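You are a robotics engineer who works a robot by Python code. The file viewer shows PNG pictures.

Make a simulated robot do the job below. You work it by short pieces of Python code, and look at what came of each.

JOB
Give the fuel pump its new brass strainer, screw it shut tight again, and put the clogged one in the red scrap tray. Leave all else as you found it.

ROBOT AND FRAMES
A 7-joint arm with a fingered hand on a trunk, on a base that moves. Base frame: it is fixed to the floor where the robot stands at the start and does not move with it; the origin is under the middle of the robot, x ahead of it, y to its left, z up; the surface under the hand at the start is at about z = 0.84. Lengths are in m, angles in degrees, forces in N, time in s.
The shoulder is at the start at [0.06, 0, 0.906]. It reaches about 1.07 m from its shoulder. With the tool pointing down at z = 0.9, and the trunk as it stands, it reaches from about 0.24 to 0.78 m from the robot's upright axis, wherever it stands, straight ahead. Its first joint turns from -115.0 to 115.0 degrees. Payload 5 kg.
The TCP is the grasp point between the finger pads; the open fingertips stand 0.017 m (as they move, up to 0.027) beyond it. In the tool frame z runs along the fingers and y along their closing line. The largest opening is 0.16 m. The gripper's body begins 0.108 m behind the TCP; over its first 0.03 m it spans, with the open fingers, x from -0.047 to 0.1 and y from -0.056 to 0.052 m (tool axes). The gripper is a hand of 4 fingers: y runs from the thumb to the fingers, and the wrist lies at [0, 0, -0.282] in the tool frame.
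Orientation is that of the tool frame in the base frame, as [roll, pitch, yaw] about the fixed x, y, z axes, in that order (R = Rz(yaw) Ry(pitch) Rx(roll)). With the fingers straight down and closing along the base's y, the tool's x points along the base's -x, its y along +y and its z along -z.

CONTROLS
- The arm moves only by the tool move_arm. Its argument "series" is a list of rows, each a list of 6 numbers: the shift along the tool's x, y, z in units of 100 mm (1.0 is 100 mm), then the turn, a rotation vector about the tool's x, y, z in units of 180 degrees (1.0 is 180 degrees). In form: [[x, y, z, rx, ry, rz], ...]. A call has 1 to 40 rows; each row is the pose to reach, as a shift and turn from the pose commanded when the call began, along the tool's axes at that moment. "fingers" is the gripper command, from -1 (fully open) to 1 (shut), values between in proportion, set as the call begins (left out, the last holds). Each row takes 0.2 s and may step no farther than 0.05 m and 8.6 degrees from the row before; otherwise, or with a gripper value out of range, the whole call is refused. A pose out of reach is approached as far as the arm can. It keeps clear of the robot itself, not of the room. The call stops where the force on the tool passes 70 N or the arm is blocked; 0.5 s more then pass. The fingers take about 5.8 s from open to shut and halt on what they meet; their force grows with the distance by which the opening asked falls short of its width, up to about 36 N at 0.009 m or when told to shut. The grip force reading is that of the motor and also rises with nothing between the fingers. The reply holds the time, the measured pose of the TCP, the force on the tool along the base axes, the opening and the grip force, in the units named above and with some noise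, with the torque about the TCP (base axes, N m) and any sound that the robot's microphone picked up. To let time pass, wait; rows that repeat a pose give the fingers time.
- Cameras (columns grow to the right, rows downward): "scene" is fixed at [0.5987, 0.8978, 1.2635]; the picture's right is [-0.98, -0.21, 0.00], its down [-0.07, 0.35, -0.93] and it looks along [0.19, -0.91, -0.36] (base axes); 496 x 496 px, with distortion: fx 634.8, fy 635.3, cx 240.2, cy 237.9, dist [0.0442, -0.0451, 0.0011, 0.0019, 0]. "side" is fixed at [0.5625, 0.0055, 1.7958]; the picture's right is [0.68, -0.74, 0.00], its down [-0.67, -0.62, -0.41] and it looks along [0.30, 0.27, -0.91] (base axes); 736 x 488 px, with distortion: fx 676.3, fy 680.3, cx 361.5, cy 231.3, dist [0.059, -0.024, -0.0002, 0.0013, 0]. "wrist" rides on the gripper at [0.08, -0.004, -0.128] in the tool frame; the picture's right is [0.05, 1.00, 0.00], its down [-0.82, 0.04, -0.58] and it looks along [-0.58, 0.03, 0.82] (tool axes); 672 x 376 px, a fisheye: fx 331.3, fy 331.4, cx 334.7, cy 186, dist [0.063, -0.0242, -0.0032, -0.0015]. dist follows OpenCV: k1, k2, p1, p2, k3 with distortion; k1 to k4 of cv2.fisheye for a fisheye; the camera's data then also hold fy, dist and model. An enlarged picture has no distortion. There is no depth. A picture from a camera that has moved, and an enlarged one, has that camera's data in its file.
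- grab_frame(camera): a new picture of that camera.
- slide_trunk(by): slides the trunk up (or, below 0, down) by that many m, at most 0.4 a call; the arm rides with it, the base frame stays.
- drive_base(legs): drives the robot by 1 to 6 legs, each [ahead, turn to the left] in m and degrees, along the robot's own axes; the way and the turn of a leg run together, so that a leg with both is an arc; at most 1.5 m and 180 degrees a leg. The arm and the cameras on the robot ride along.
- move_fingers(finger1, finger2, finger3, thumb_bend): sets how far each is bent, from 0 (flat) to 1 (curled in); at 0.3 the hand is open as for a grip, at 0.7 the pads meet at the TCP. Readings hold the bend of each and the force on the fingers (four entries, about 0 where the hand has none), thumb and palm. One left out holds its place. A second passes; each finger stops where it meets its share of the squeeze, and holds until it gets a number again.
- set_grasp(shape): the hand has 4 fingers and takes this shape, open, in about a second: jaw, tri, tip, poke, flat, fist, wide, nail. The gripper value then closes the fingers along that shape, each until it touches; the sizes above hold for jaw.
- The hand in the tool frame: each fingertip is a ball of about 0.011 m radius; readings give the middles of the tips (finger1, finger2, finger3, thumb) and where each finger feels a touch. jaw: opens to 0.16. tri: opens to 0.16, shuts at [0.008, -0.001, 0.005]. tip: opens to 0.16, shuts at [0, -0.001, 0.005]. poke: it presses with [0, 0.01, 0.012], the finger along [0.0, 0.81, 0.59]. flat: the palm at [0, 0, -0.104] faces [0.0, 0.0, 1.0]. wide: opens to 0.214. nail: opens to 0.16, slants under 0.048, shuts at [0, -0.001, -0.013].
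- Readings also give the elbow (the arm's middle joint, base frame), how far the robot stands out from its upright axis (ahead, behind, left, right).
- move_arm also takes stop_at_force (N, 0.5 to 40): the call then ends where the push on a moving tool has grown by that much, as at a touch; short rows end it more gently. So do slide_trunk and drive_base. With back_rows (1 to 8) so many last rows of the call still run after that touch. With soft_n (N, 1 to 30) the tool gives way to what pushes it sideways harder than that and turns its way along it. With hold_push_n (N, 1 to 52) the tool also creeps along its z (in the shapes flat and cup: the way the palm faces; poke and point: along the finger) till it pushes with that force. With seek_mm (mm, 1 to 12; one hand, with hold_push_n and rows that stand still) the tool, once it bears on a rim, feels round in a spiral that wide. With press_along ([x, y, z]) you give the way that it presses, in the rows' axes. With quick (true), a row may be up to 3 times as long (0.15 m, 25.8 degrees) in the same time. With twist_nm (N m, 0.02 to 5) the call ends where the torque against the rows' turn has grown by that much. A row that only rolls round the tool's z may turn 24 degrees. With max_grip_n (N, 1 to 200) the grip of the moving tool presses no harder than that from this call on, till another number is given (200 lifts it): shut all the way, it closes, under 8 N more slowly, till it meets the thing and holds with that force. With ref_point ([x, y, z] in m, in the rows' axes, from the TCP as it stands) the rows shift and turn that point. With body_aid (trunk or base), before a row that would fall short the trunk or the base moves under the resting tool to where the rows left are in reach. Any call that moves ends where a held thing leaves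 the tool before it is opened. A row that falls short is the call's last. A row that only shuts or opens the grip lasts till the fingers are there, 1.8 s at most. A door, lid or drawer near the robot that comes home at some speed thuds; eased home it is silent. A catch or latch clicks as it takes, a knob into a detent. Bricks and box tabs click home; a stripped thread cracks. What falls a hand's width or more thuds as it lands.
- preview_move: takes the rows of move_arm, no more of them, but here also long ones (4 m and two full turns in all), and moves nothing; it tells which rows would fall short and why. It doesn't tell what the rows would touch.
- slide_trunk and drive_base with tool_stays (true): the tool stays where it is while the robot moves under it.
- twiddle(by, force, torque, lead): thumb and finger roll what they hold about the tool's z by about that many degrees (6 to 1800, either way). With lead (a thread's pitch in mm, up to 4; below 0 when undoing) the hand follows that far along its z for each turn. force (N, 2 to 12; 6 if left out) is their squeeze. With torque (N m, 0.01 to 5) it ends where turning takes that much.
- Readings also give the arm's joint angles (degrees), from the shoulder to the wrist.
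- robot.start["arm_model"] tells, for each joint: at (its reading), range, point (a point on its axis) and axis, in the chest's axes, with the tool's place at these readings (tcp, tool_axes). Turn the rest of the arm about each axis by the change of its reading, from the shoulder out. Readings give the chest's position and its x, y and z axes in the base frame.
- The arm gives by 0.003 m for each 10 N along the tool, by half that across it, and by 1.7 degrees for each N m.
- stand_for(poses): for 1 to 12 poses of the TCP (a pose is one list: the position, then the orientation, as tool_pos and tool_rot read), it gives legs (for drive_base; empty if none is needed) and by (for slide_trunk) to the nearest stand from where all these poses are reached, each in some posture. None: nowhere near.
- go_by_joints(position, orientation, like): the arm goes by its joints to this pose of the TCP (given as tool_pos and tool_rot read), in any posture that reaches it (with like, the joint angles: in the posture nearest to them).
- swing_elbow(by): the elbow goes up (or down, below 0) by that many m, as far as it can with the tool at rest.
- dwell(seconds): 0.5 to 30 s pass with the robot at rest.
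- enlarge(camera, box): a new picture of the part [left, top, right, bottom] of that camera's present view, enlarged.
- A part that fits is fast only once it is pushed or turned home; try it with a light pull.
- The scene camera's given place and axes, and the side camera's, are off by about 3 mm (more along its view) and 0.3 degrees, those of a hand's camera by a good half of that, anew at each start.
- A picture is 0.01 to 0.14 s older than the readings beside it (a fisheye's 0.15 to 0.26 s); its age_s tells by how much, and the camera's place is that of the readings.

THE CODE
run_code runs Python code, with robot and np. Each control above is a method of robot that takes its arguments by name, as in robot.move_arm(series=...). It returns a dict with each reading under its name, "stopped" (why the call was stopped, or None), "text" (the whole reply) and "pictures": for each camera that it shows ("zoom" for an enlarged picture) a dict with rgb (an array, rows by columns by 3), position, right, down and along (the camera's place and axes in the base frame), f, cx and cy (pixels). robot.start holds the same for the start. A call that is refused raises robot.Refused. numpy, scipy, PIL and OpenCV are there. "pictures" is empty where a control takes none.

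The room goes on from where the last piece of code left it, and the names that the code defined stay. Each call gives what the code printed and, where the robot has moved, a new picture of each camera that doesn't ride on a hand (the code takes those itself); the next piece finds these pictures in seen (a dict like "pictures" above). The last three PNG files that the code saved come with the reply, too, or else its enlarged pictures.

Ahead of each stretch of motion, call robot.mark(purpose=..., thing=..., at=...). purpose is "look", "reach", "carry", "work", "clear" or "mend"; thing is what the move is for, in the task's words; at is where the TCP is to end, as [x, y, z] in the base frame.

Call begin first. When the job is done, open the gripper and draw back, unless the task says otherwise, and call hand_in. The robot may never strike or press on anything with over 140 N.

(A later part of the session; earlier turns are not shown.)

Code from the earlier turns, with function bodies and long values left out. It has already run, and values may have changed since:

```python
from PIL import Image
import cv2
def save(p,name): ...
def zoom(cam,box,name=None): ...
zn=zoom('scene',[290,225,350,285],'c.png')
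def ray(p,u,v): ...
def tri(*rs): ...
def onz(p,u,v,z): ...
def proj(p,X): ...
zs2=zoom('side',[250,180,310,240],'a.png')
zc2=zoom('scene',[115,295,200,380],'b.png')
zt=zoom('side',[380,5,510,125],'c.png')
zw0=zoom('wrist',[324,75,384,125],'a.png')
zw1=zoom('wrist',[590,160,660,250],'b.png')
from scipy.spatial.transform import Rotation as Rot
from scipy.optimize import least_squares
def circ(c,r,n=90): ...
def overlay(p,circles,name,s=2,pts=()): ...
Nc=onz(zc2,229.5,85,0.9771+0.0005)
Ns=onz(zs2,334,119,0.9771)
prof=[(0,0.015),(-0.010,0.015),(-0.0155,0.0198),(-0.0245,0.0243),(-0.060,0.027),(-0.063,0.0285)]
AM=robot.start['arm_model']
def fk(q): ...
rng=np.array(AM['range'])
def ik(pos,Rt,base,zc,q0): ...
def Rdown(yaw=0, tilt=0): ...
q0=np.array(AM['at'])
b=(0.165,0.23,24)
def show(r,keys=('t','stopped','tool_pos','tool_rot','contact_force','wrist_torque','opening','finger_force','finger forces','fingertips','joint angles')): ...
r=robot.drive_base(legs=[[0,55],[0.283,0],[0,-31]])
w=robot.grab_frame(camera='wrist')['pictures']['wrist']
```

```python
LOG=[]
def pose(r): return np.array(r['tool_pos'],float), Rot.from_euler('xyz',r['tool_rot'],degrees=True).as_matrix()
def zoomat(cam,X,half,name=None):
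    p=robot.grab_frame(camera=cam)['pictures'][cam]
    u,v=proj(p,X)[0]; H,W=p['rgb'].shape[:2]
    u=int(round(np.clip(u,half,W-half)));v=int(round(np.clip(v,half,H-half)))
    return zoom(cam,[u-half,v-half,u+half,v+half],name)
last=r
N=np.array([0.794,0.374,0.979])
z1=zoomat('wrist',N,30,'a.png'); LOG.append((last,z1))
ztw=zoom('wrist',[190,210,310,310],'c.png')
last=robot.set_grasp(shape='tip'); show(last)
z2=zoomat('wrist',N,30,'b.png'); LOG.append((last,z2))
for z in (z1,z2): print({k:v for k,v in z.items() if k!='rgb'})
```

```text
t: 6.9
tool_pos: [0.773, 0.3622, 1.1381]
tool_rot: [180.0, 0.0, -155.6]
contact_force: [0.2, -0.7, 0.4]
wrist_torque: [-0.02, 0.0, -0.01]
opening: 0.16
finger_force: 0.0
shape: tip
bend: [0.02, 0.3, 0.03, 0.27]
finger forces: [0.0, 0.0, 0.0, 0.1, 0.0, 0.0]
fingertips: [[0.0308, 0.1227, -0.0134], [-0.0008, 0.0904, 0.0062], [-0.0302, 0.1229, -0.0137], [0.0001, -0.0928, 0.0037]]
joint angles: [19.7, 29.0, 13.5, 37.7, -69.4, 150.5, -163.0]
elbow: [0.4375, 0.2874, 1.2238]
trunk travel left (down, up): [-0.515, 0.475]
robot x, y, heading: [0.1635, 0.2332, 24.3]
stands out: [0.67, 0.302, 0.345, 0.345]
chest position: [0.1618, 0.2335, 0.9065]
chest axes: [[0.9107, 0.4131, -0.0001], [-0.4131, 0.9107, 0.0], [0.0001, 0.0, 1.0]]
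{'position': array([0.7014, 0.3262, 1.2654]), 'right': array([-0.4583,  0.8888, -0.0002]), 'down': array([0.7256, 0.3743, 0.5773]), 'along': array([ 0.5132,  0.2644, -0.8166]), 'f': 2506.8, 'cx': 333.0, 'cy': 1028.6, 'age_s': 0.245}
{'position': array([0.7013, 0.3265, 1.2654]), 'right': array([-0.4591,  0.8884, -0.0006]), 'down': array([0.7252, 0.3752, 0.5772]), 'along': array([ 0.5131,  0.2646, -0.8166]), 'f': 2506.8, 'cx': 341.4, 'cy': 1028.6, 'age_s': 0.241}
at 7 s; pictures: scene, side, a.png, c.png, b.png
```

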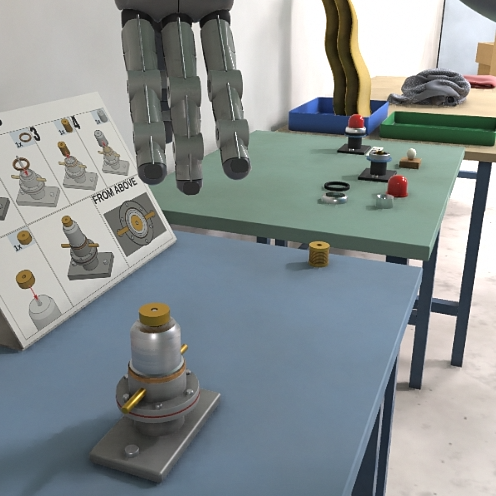

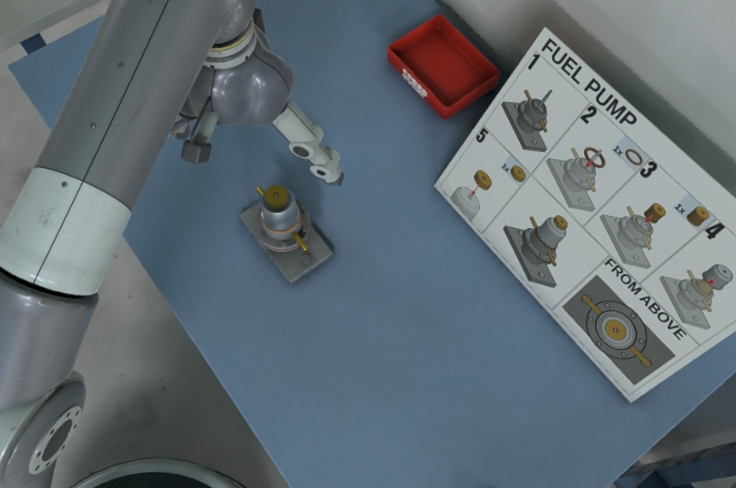

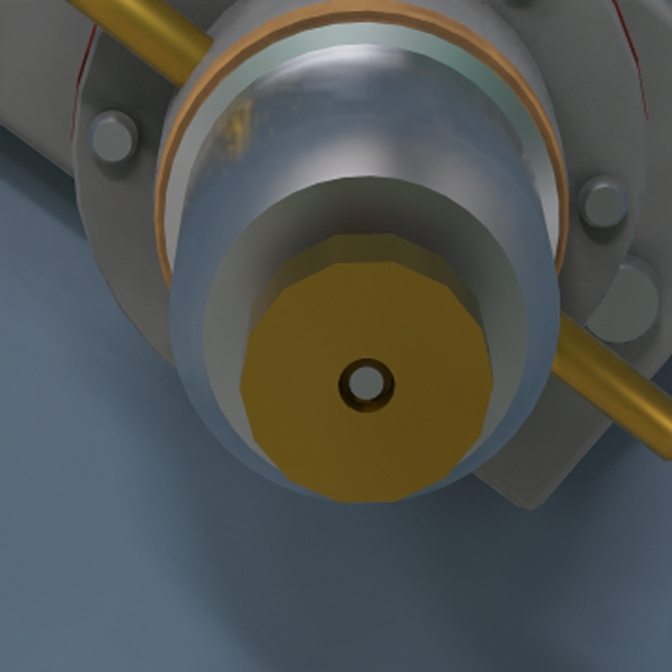

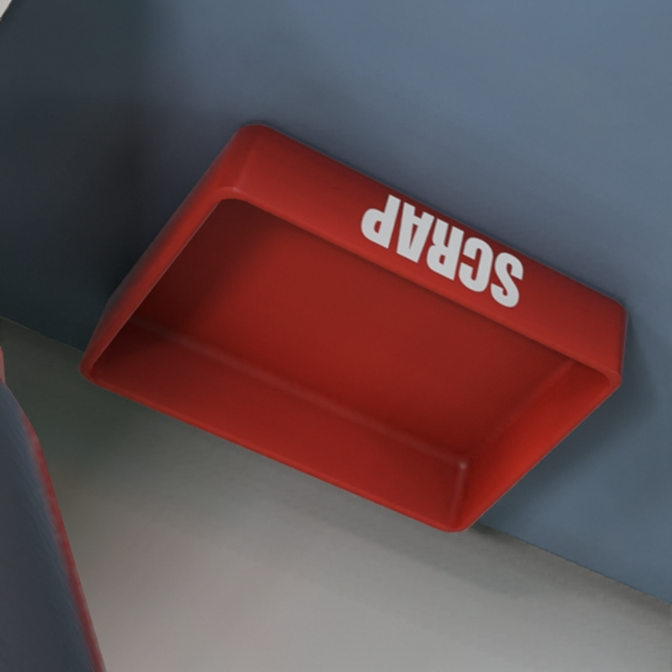

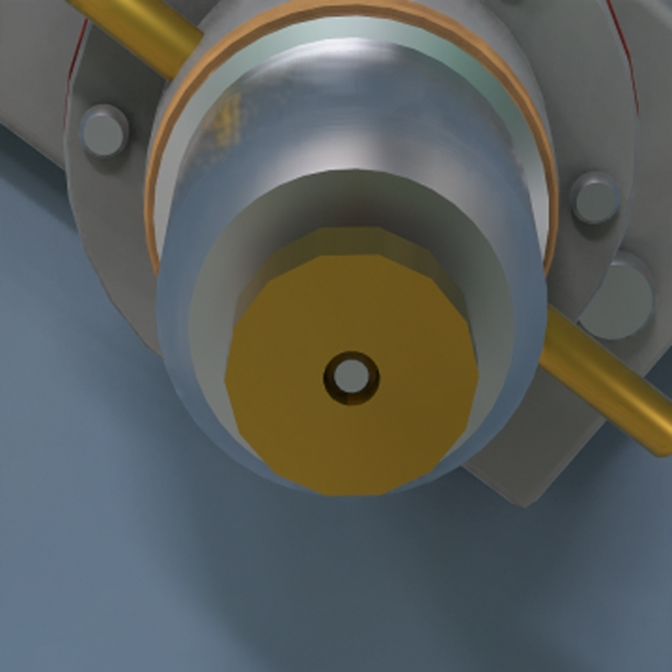

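```python
print(tri(ray(z2,351.3,378),ray(zc2,229.5,85)), tri(ray(z2,351.3,378),ray(zw1,418,484)), onz(z2,351.3,378,0.979))
for a,b_ in (((622,380),(134,168)),((218,188),(375,422)),((80,375),(593,275)),((458,534),(345,38))): print('tray rim',tri(ray(ztw,*a),ray(zt,*b_)))
from scipy.spatial.transform import Slerp
from scipy.ndimage import gaussian_filter1d
CMD=list(pose(last))
def gv(o): return float(np.clip(1-o/0.08,-1,1))
def rows_for(poses,p0=None,R0=None):
    p0=CMD[0] if p0 is None else p0; R0=CMD[1] if R0 is None else R0
    return [list(map(float,np.r_[R0.T@(p-p0)/0.1, Rot.from_matrix(R0.T@R).as_rotvec()/np.pi])) for p,R in poses]
def path(wps,n,blend=0.0):
    P=np.array([CMD[0]]+[np.array(w[0],float) for w in wps]); Rs=[CMD[1]]
    for w in wps: Rs.append(Rs[-1] if w[1] is None else w[1])
    V=np.array([Rot.from_matrix(CMD[1].T@R).as_rotvec() for R in Rs])
    Z=np.c_[P,V*0.1]; d=np.r_[0,np.cumsum(np.linalg.norm(np.diff(Z,axis=0),axis=1)+1e-9)]
    s=np.linspace(0,d[-1],1001); D=np.stack([np.interp(s,d,Z[:,k]) for k in range(6)],1)
    if blend>0:
        E=np.r_[2*D[0]-D[:0:-1],D,2*D[-1]-D[-2::-1]]; D=gaussian_filter1d(E,blend/(s[1]),axis=0)[1000:2001]
    t=np.arange(1,n+1)/n; u=(3*t**2-2*t**3)*d[-1]
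    Q=np.stack([np.interp(u,s,D[:,k]) for k in range(6)],1)
    return [(q[:3],CMD[1]@Rot.from_rotvec(q[3:]/0.1).as_matrix()) for q in Q]
def go(wps,n,blend=0.0,hold=0,quiet=False,**kw):
    global last
    ps=path(wps,n,blend); ps+= [ps[-1]]*hold
    last=robot.move_arm(series=rows_for(ps),**kw)
    if last['stopped'] or 'hold_push_n' in kw or 'soft_n' in kw: CMD[:]=pose(last)
    else: CMD[:]=ps[-1]
    if not quiet: brief(last)
    return last
def brief(r):
    print('\n'.join(l for l in r['text'].split('\n') if not l.startswith(('elbow','trunk','stands','chest','shape','robot x'))));print('--')
robot.mark(purpose='reach',thing='nut of the fuel pump',at=[0.795,0.374,0.985])
RP=Rdown(-45)
go([([0.795,0.374,1.025],RP)],19,fingers=gv(0.05))
print(last['pictures'].keys())
z3=zoomat('wrist',N,50,'a.png'); LOG.append((last,z3))
w=robot.grab_frame(camera='wrist')['pictures']['wrist']; save(w,'b.png')
c3=zoomat('scene',N+[0,0,0.02],55,'c.png')
```

```text
(array([0.7958, 0.3768, 0.9792]), [np.float64(0.0011575011799307064), np.float64(0.0011575011799308552)]) (array([0.7978, 0.3761, 0.9818]), [np.float64(0.0016696438515806707), np.float64(0.00166964385158068)]) [0.797  0.3771 0.979 ]
tray rim (array([1.1412, 0.4814, 0.8786]), [np.float64(0.0037881337880134335), np.float64(0.0037881337880135806)])
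tray rim (array([1.1149, 0.3292, 0.8776]), [np.float64(0.004062356838032935), np.float64(0.004062356838033225)])
tray rim (array([1.231 , 0.311 , 0.8741]), [np.float64(0.004056811493544819), np.float64(0.004056811493544852)])
tray rim (array([1.2524, 0.4617, 0.8783]), [np.float64(0.003875397940685415), np.float64(0.003875397940685347)])
t: 11.0
tool_pos: [0.7934, 0.3734, 1.0251]
tool_rot: [180.0, 0.0, 135.0]
contact_force: [-0.3, 0.6, -0.1]
wrist_torque: [0.01, -0.01, -0.03]
opening: 0.0509
finger_force: 0.0
bend: [0.02, 0.58, 0.02, 0.57]
finger forces: [0.0, 0.0, 0.0, 0.1, 0.1, 0.0]
fingertips: [[0.0299, 0.1245, -0.0155], [-0.0005, 0.0354, 0.0063], [-0.0302, 0.1229, -0.0137], [0.0001, -0.038, 0.0043]]
joint angles: [18.3, 25.1, 8.5, 61.1, -41.9, 115.2, -69.7]
joints allow a turn about the tool's z of: [310.0, -110.0]
--
dict_keys([])
at 11 s; pictures: scene, side, a.png, b.png, c.png
```

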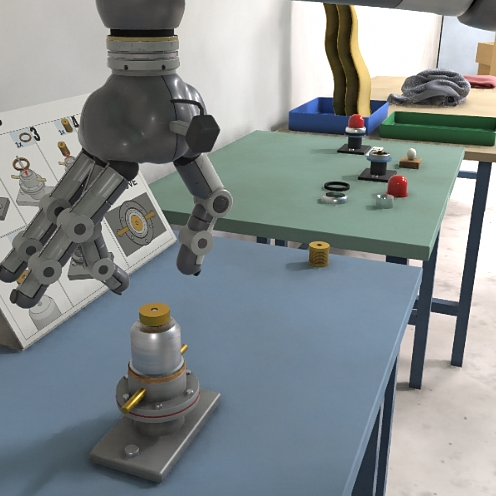

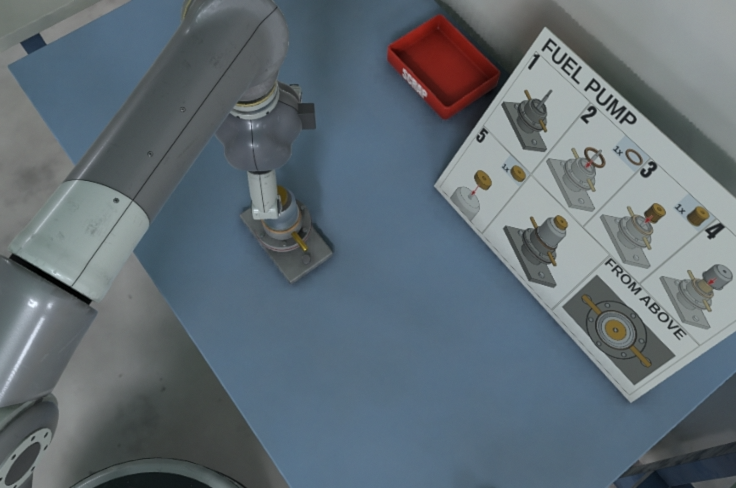

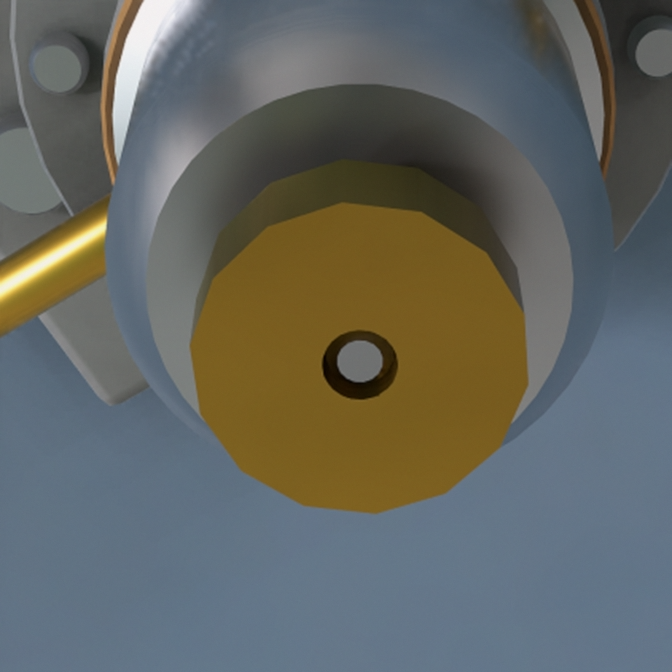

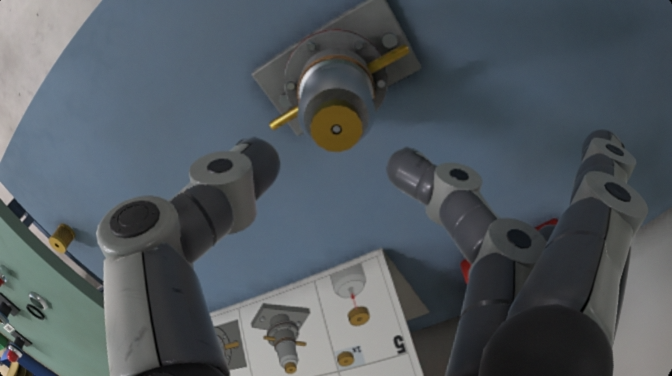

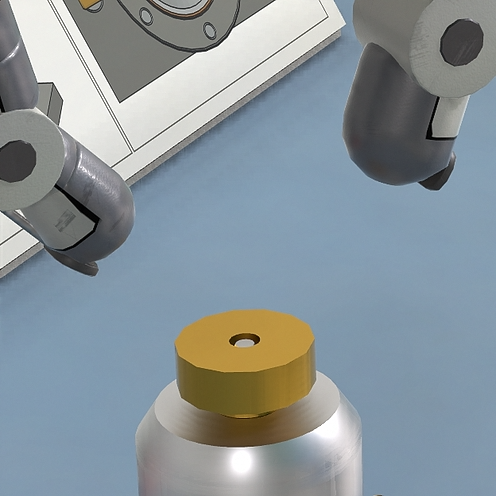

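```python
def ballsil(p,c,r,n=72):
    d=np.array(c)-p['position'];L=np.linalg.norm(d);d/=L
    a=np.cross(d,[0,0,1.]);a/=np.linalg.norm(a);b=np.cross(d,a);t=np.linspace(0,2*np.pi,n,endpoint=False)
    rr=r*np.sqrt(1-(r/L)**2)
    return np.array(c)-d*r*r/L+rr*(np.outer(np.cos(t),a)+np.outer(np.sin(t),b))
def over3(p,curves,name,s=2):
    im=cv2.resize(p['rgb'],None,fx=s,fy=s,interpolation=cv2.INTER_CUBIC).copy()
    for C in curves:
        for u,v in proj(p,C): cv2.circle(im,(int(round((u+.5)*s-.5)),int(round((v+.5)*s-.5))),1,(255,0,0),-1)
    Image.fromarray(im).save(name)
r3=last
p,R=pose(r3); tips3=[p+R@np.array(t) for t in ([0,0.0357,0.0062],[0,-0.0378,0.0042])]
zf3=zoom('wrist',[215,95,455,229]); 
over3(zf3,[ballsil(zf3,t,0.011) for t in tips3],'a.png')
cf3=zoom('scene',[95,230,215,350]); over3(cf3,[ballsil(cf3,t,0.011) for t in tips3],'b.png')
print(tri(ray(z2,351.3,378),ray(z3,360,364.5)), tri(ray(zc2,229.5,85),ray(z3,360,364.5)))
print(R.T@(z3['position']-p), R.T@z3['right'],R.T@z3['down'],R.T@z3['along'])
```

```text
(array([0.7949, 0.376 , 0.9848]), [np.float64(0.00020100501065834688), np.float64(0.0002010050106585222)]) (array([0.7966, 0.3736, 0.9773]), [np.float64(0.0007519596883171892), np.float64(0.0007519596883171575)])
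[ 0.0808 -0.0025 -0.1273] [ 0.0511  0.9987 -0.0006] [-0.8159  0.0414 -0.5767] [-0.576   0.0298  0.817 ]
at 11 s; pictures: a.png, b.png
```

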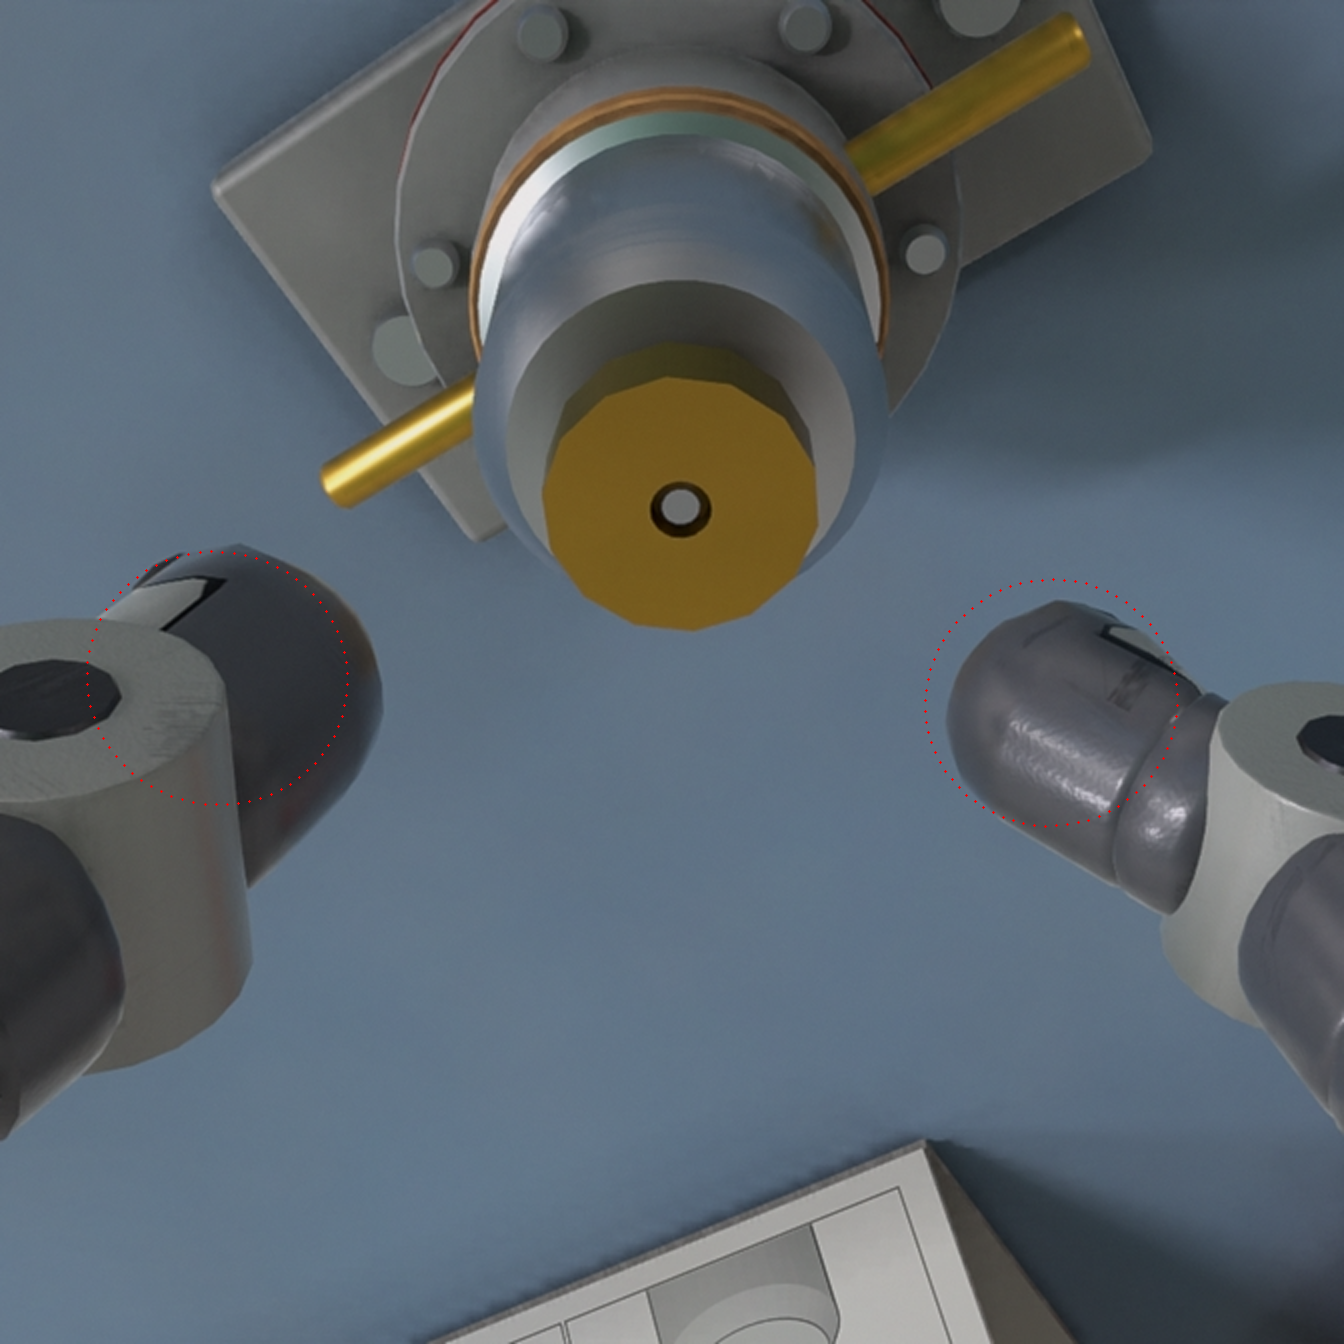

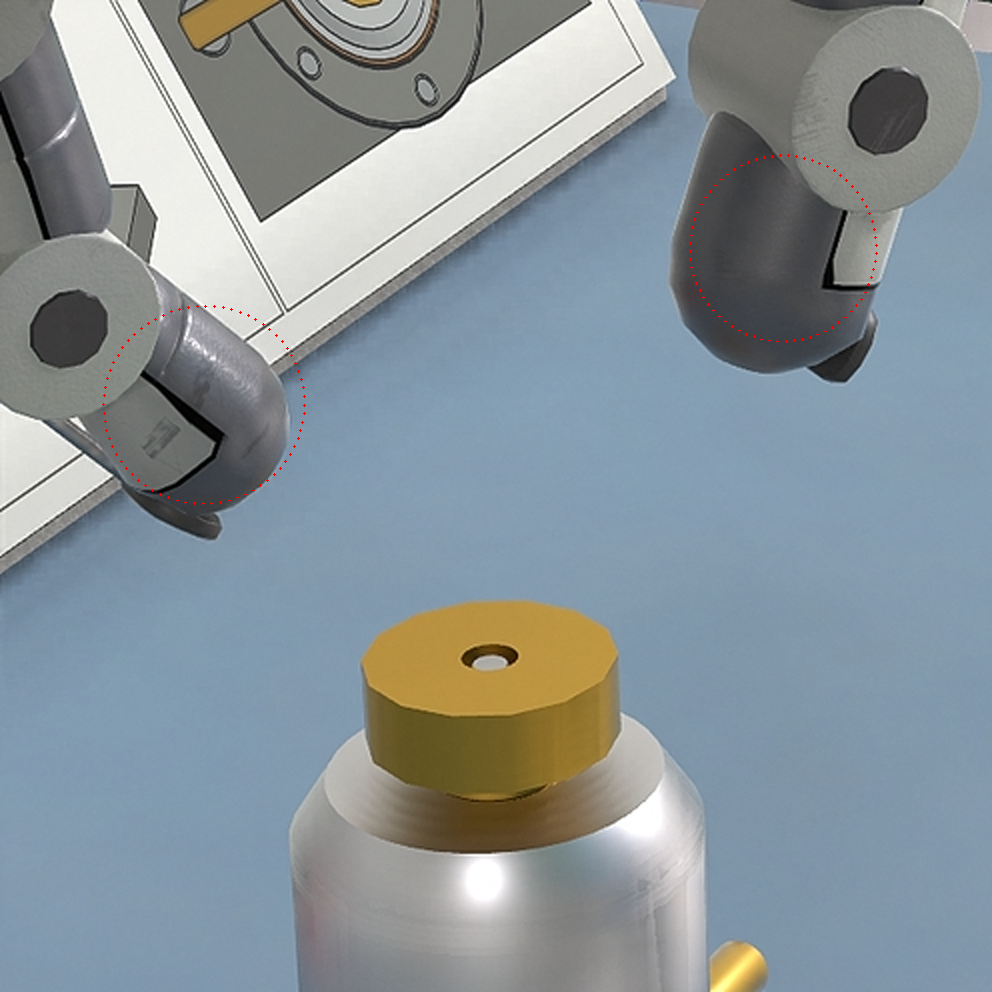

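```python
def h(u,v): return ((u+.5)/2-.5,(v+.5)/2-.5)
def shift_for(pic,obs,pts):
    # camera shift (across the view) that puts the known points on their rays
    out=[]
    for (u,v),X in zip(obs,pts):
        o,d=ray(pic,u,v); e=X-o; out.append(e-d*(e@d))
    return np.array(out)
dw=shift_for(zf3,[h(1060.5,714),h(235,689)],tips3); dc=shift_for(cf3,[h(199,423),h(776,268)],tips3)
print(dw*1000,dc*1000)
DC=dc.mean(0); WPOS=R.T@(zf3['position']+dw.mean(0)-p); print('wrist cam in tool',WPOS)
WAX=np.mean([[pose(r_)[1].T@z_[k] for k in('right','down','along')] for r_,z_ in LOG+[(robot.start,zw0)]],0); print(WAX)
for r_,z_ in LOG+[(robot.start,zw0)]: print(pose(r_)[1].T@(z_['position']-pose(r_)[0]))
def fixc(pic): q=dict(pic); q['position']=pic['position']+DC; return q
def fixw(pic,p,R):
    q=dict(pic); q['position']=p+R@WPOS; q['right'],q['down'],q['along']=[R@a for a in WAX]; return q
X,e=tri(ray(fixw(z3,p,R),360,364.5),ray(fixc(zc2),229.5,85)); print(X,e,'in tool',R.T@(X-p))
print(tri(ray(fixw(z3,p,R),360,364.5),ray(fixw(z2,*pose(LOG[1][0])),351.3,378)))
print(tri(ray(fixw(z3,p,R),360,364.5),ray(fixw(z2,*pose(LOG[1][0])),351.3,378),ray(fixc(zc2),229.5,85),ray(fixw(zw1,*pose(robot.start)),418,484)))
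over3(fixw(z3,p,R),[circ(X,0.015),circ(X-[0,0,.01],0.015),circ(X,0.0033)],'a.png')
def fkpose(r):
    x,Rr,_=fk(r['joint angles']); A=np.array(r['chest axes']).T
    return np.array(r['chest position'])+A@x
print('fk',fkpose(r3),fkpose(LOG[1][0]),'cmd',CMD[0])
```

```text
[[-1.1914 -0.2218 -0.7157]
 [-1.5595 -0.3191 -0.2018]] [[-0.2677 -1.0196  1.8219]
 [-0.5268 -1.1022  2.1147]]
wrist cam in tool [ 0.0816 -0.0036 -0.1268]
[[ 0.051   0.9987  0.0007]
 [-0.8154  0.0421 -0.5773]
 [-0.5766  0.0288  0.8166]]
[ 0.08   -0.0029 -0.1274]
[ 0.08   -0.0029 -0.1273]
[ 0.0808 -0.0025 -0.1273]
[ 0.0802 -0.0025 -0.13  ]
[0.7948 0.3742 0.98  ] [np.float64(3.419656740766226e-06), np.float64(3.41965674080044e-06)] in tool [-0.0005  0.0015  0.0451]
(array([0.7942, 0.375 , 0.9827]), [np.float64(0.00034279914862940693), np.float64(0.0003427991486290218)])
(array([0.7953, 0.3745, 0.9803]), [np.float64(0.0006214028612158353), np.float64(0.0009155021069750936), np.float64(0.0005928728098526076), np.float64(0.0011946979295897138)])
fk [0.7937 0.3741 1.0257] [0.7717 0.362  1.1392] cmd [0.795 0.374 1.025]
at 11 s; pictures: a.png
```

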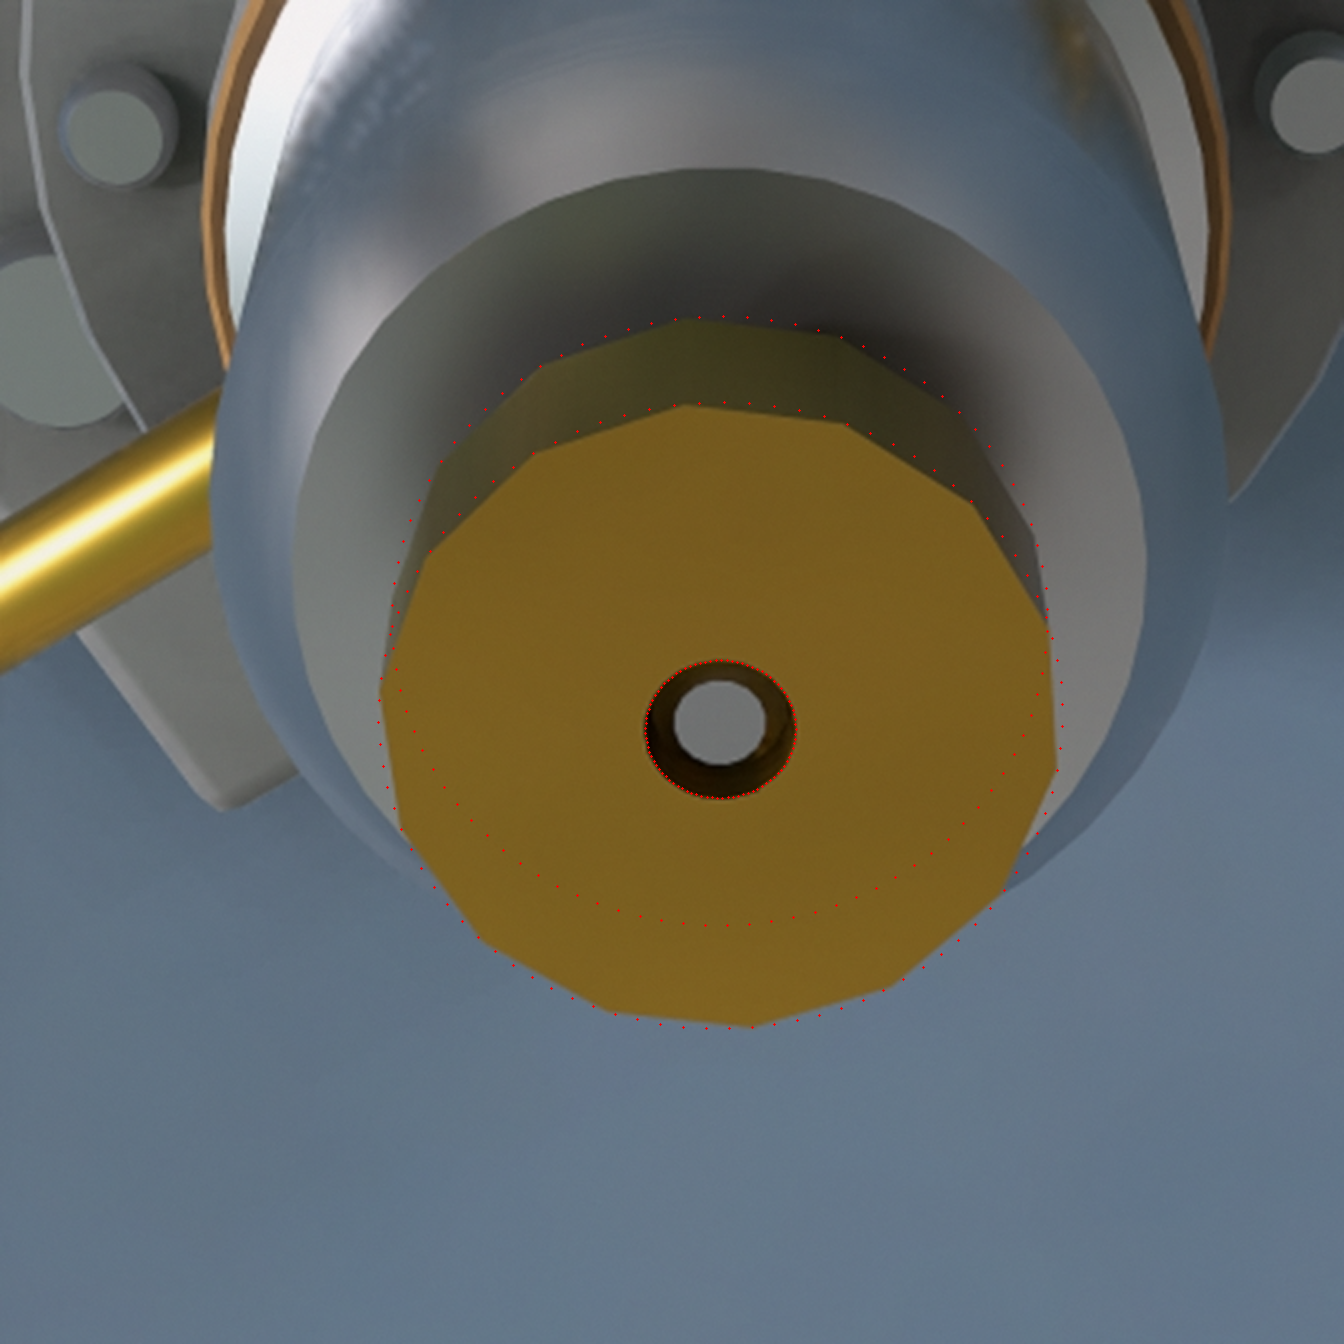

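```python
N=X.copy()
robot.mark(purpose='reach',thing='nut of the fuel pump',at=[0.795,0.374,0.981])
CMD[0]=p.copy()
go([(N+[0,0,0.0012],RP)],7,fingers=gv(0.038))
def look(X,hw=75,hc=45):
    global zw,zsn
    zw=zoomat('wrist',X,hw); zsn=fixc(zoomat('scene',X,hc))
    zw=fixw(zw,*CMD)
    save(zw,'a.png'); save(zsn,'b.png')
look(N)
tp=[CMD[0]+CMD[1]@np.array(last['fingertips'][i]) for i in (1,3)]
for pic,nm in ((zw,'a.png'),(zsn,'b.png')):
    over3(pic,[ballsil(pic,tp[0],0.010),ballsil(pic,tp[1],0.0125),circ(N,0.015),circ(N,0.0033,30)],nm)
```

```text
t: 12.8
tool_pos: [0.7961, 0.3754, 0.9819]
tool_rot: [180.0, 0.0, 135.1]
contact_force: [0.3, -0.4, 0.2]
wrist_torque: [0.01, 0.01, 0.04]
opening: 0.0379
finger_force: 0.1
bend: [0.02, 0.6, 0.02, 0.6]
finger forces: [0.0, 0.0, 0.0, 0.1, 0.0, 0.0]
fingertips: [[0.0303, 0.1244, -0.0149], [0.0004, 0.0298, 0.0054], [-0.0302, 0.1229, -0.0137], [-0.0003, -0.0305, 0.0044]]
joint angles: [18.9, 24.7, 8.9, 68.2, -37.2, 105.9, -64.8]
joints allow a turn about the tool's z of: [250.0, -110.0]
--
at 13 s; pictures: scene, side, a.png, b.png
```

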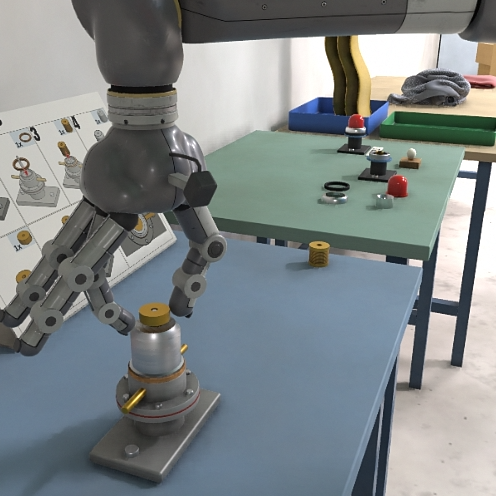

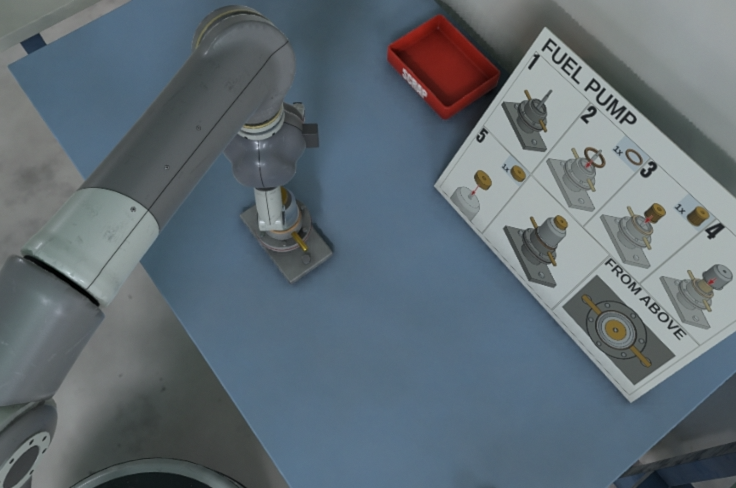

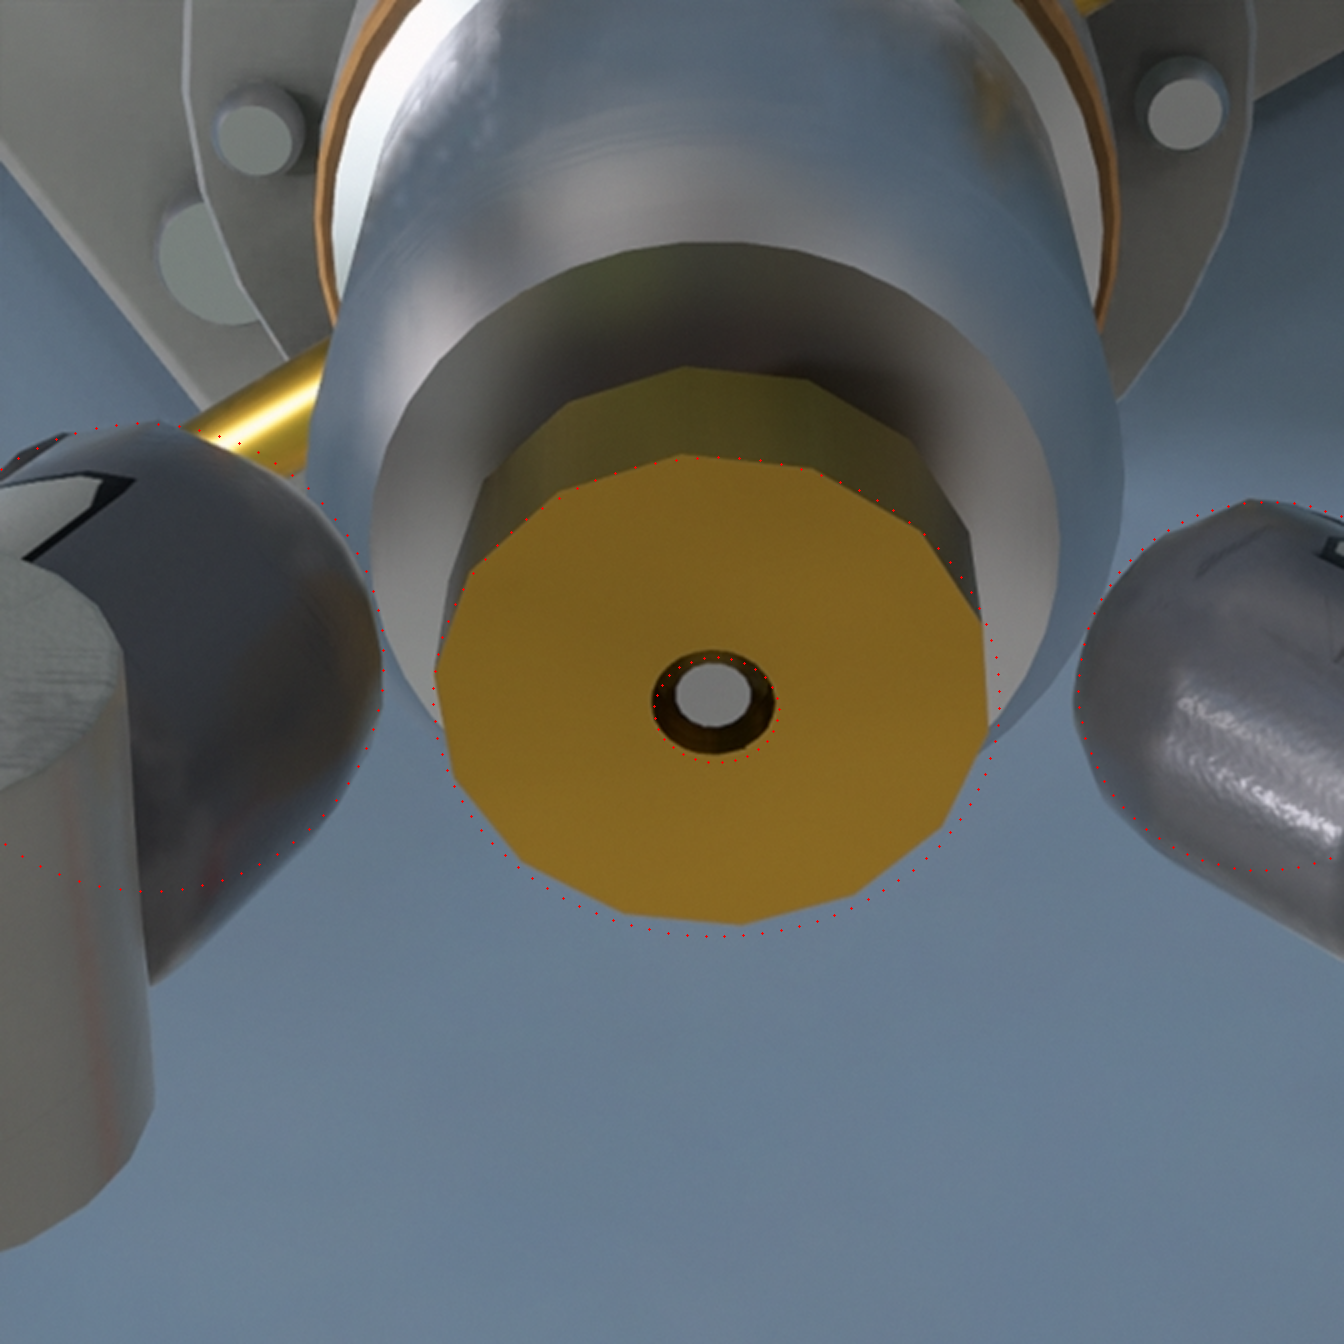

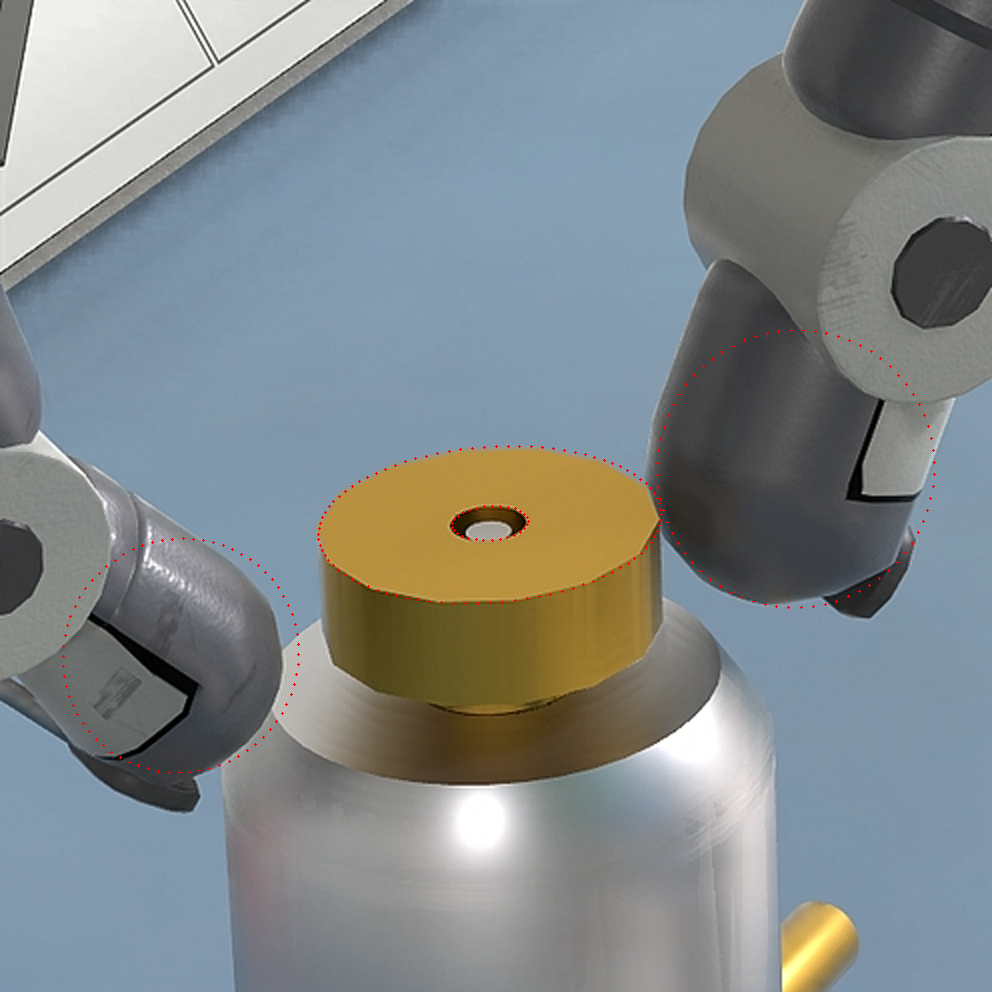

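```python
ref_scene=zsn
robot.mark(purpose='work',thing='nut of the fuel pump (unscrew)',at=[0.795,0.374,0.982])
last=robot.twiddle(by=-360,force=9,lead=-1.0); brief(last)
look(N)
over3(zsn,[circ(N,0.015),circ(N,0.0033,30)],'b.png')
```

```text
t: 47.8
tool_pos: [0.7962, 0.3753, 0.9812]
tool_rot: [178.6, 0.4, 134.1]
contact_force: [0.5, -0.7, -0.2]
mean force: [-0.17, 0.02, -0.36]
wrist_torque: [0.0, -0.03, 0.01]
opening: 0.0353
finger_force: 0.0
bend: [0.03, 0.61, 0.04, 0.61]
finger forces: [0.0, 0.0, 0.1, 0.0, 0.0, 0.0]
fingertips: [[0.0301, 0.1217, -0.0117], [-0.0001, 0.0278, 0.0071], [-0.0296, 0.121, -0.0104], [-0.0003, -0.0305, 0.0044]]
joint angles: [16.0, 23.2, 3.9, 70.1, -33.3, 103.2, -64.3]
fingers rolled: -360.0
strokes: 4
--
at 48 s; pictures: scene, side, a.png, b.png
```

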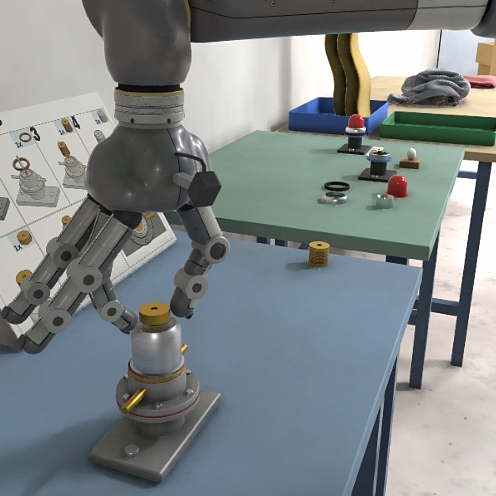

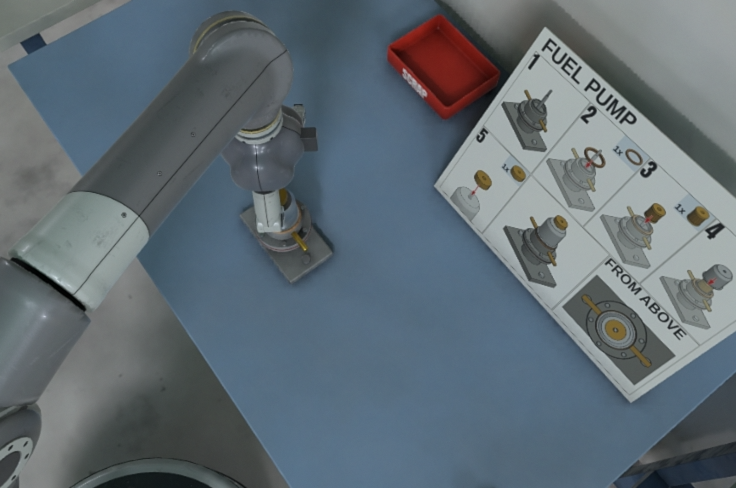

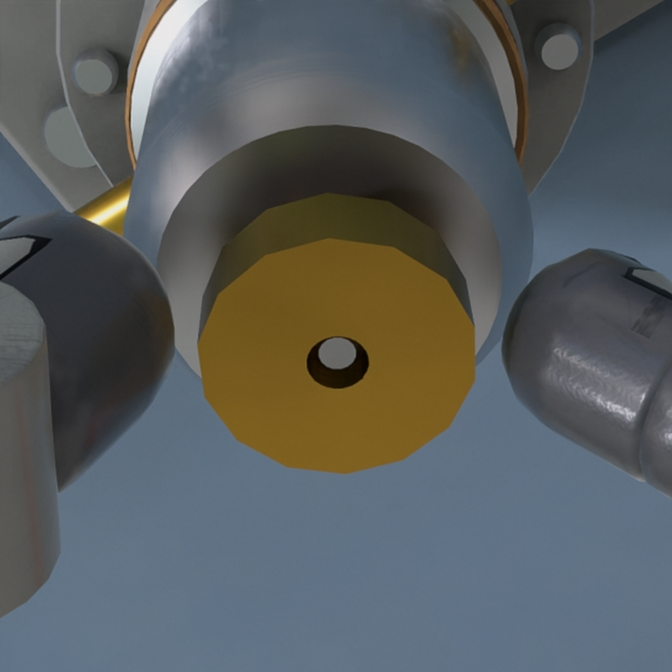

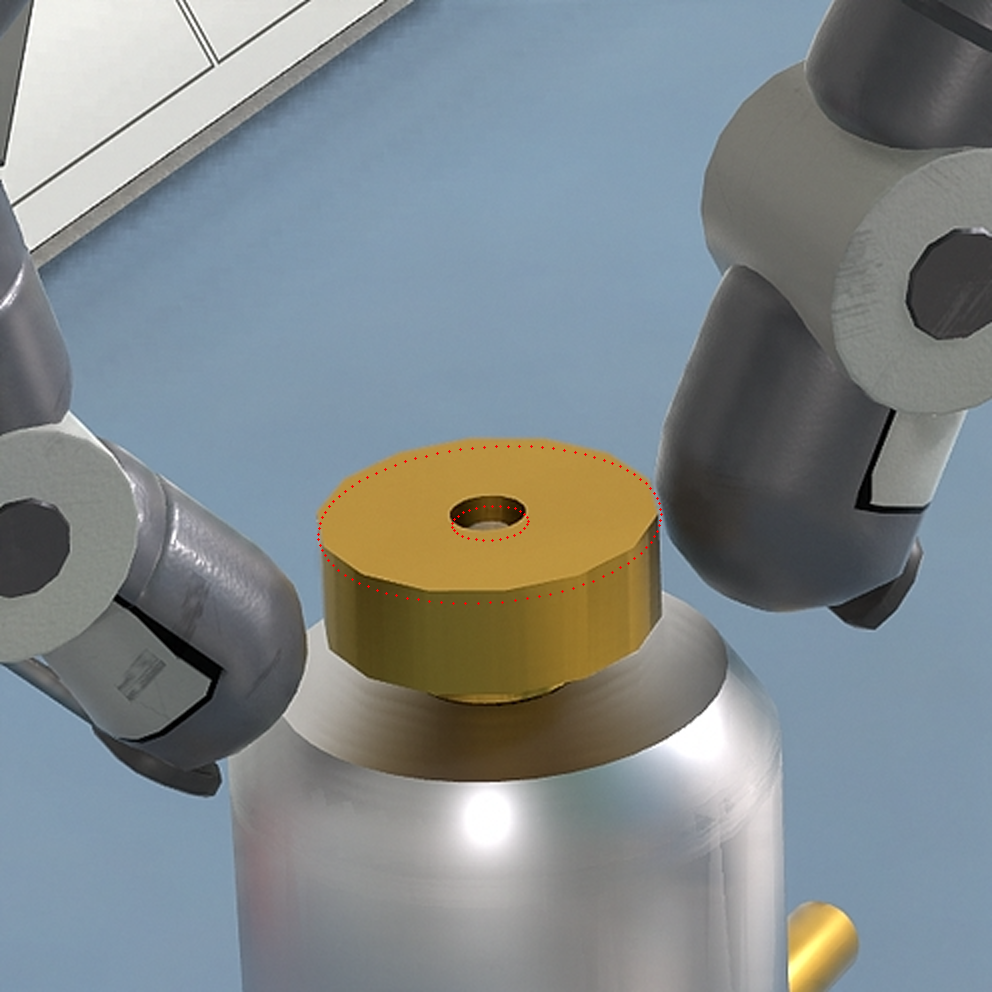

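```python
robot.mark(purpose='work',thing='nut of the fuel pump (unscrew)',at=[0.795,0.374,0.984])
last=robot.twiddle(by=-1080,force=6,lead=-1.0); brief(last)
CMD[:]=pose(last)
look(N)
over3(zsn,[circ(N+[0,0,.004],0.015),circ(N+[0,0,.004],0.0033,30)],'b.png')
```

```text
t: 113.1
tool_pos: [0.7951, 0.3742, 0.9837]
tool_rot: [179.0, 1.3, -135.5]
contact_force: [1.3, -0.3, 0.4]
mean force: [-0.34, -0.04, -0.25]
wrist_torque: [0.0, 0.01, -0.02]
opening: 0.0342
finger_force: 0.0
bend: [0.03, 0.61, 0.03, 0.62]
finger forces: [0.0, 0.1, 0.1, 0.0, 0.1, 0.0]
fingertips: [[0.0301, 0.1217, -0.0117], [-0.0004, 0.0285, 0.0061], [-0.0301, 0.1212, -0.012], [-0.0001, -0.0307, 0.0048]]
joint angles: [22.6, 24.2, 13.3, 68.7, -37.1, 105.3, -153.8]
fingers rolled: -990.0
strokes: 7
--
at 113 s; pictures: scene, side, a.png, b.png
```

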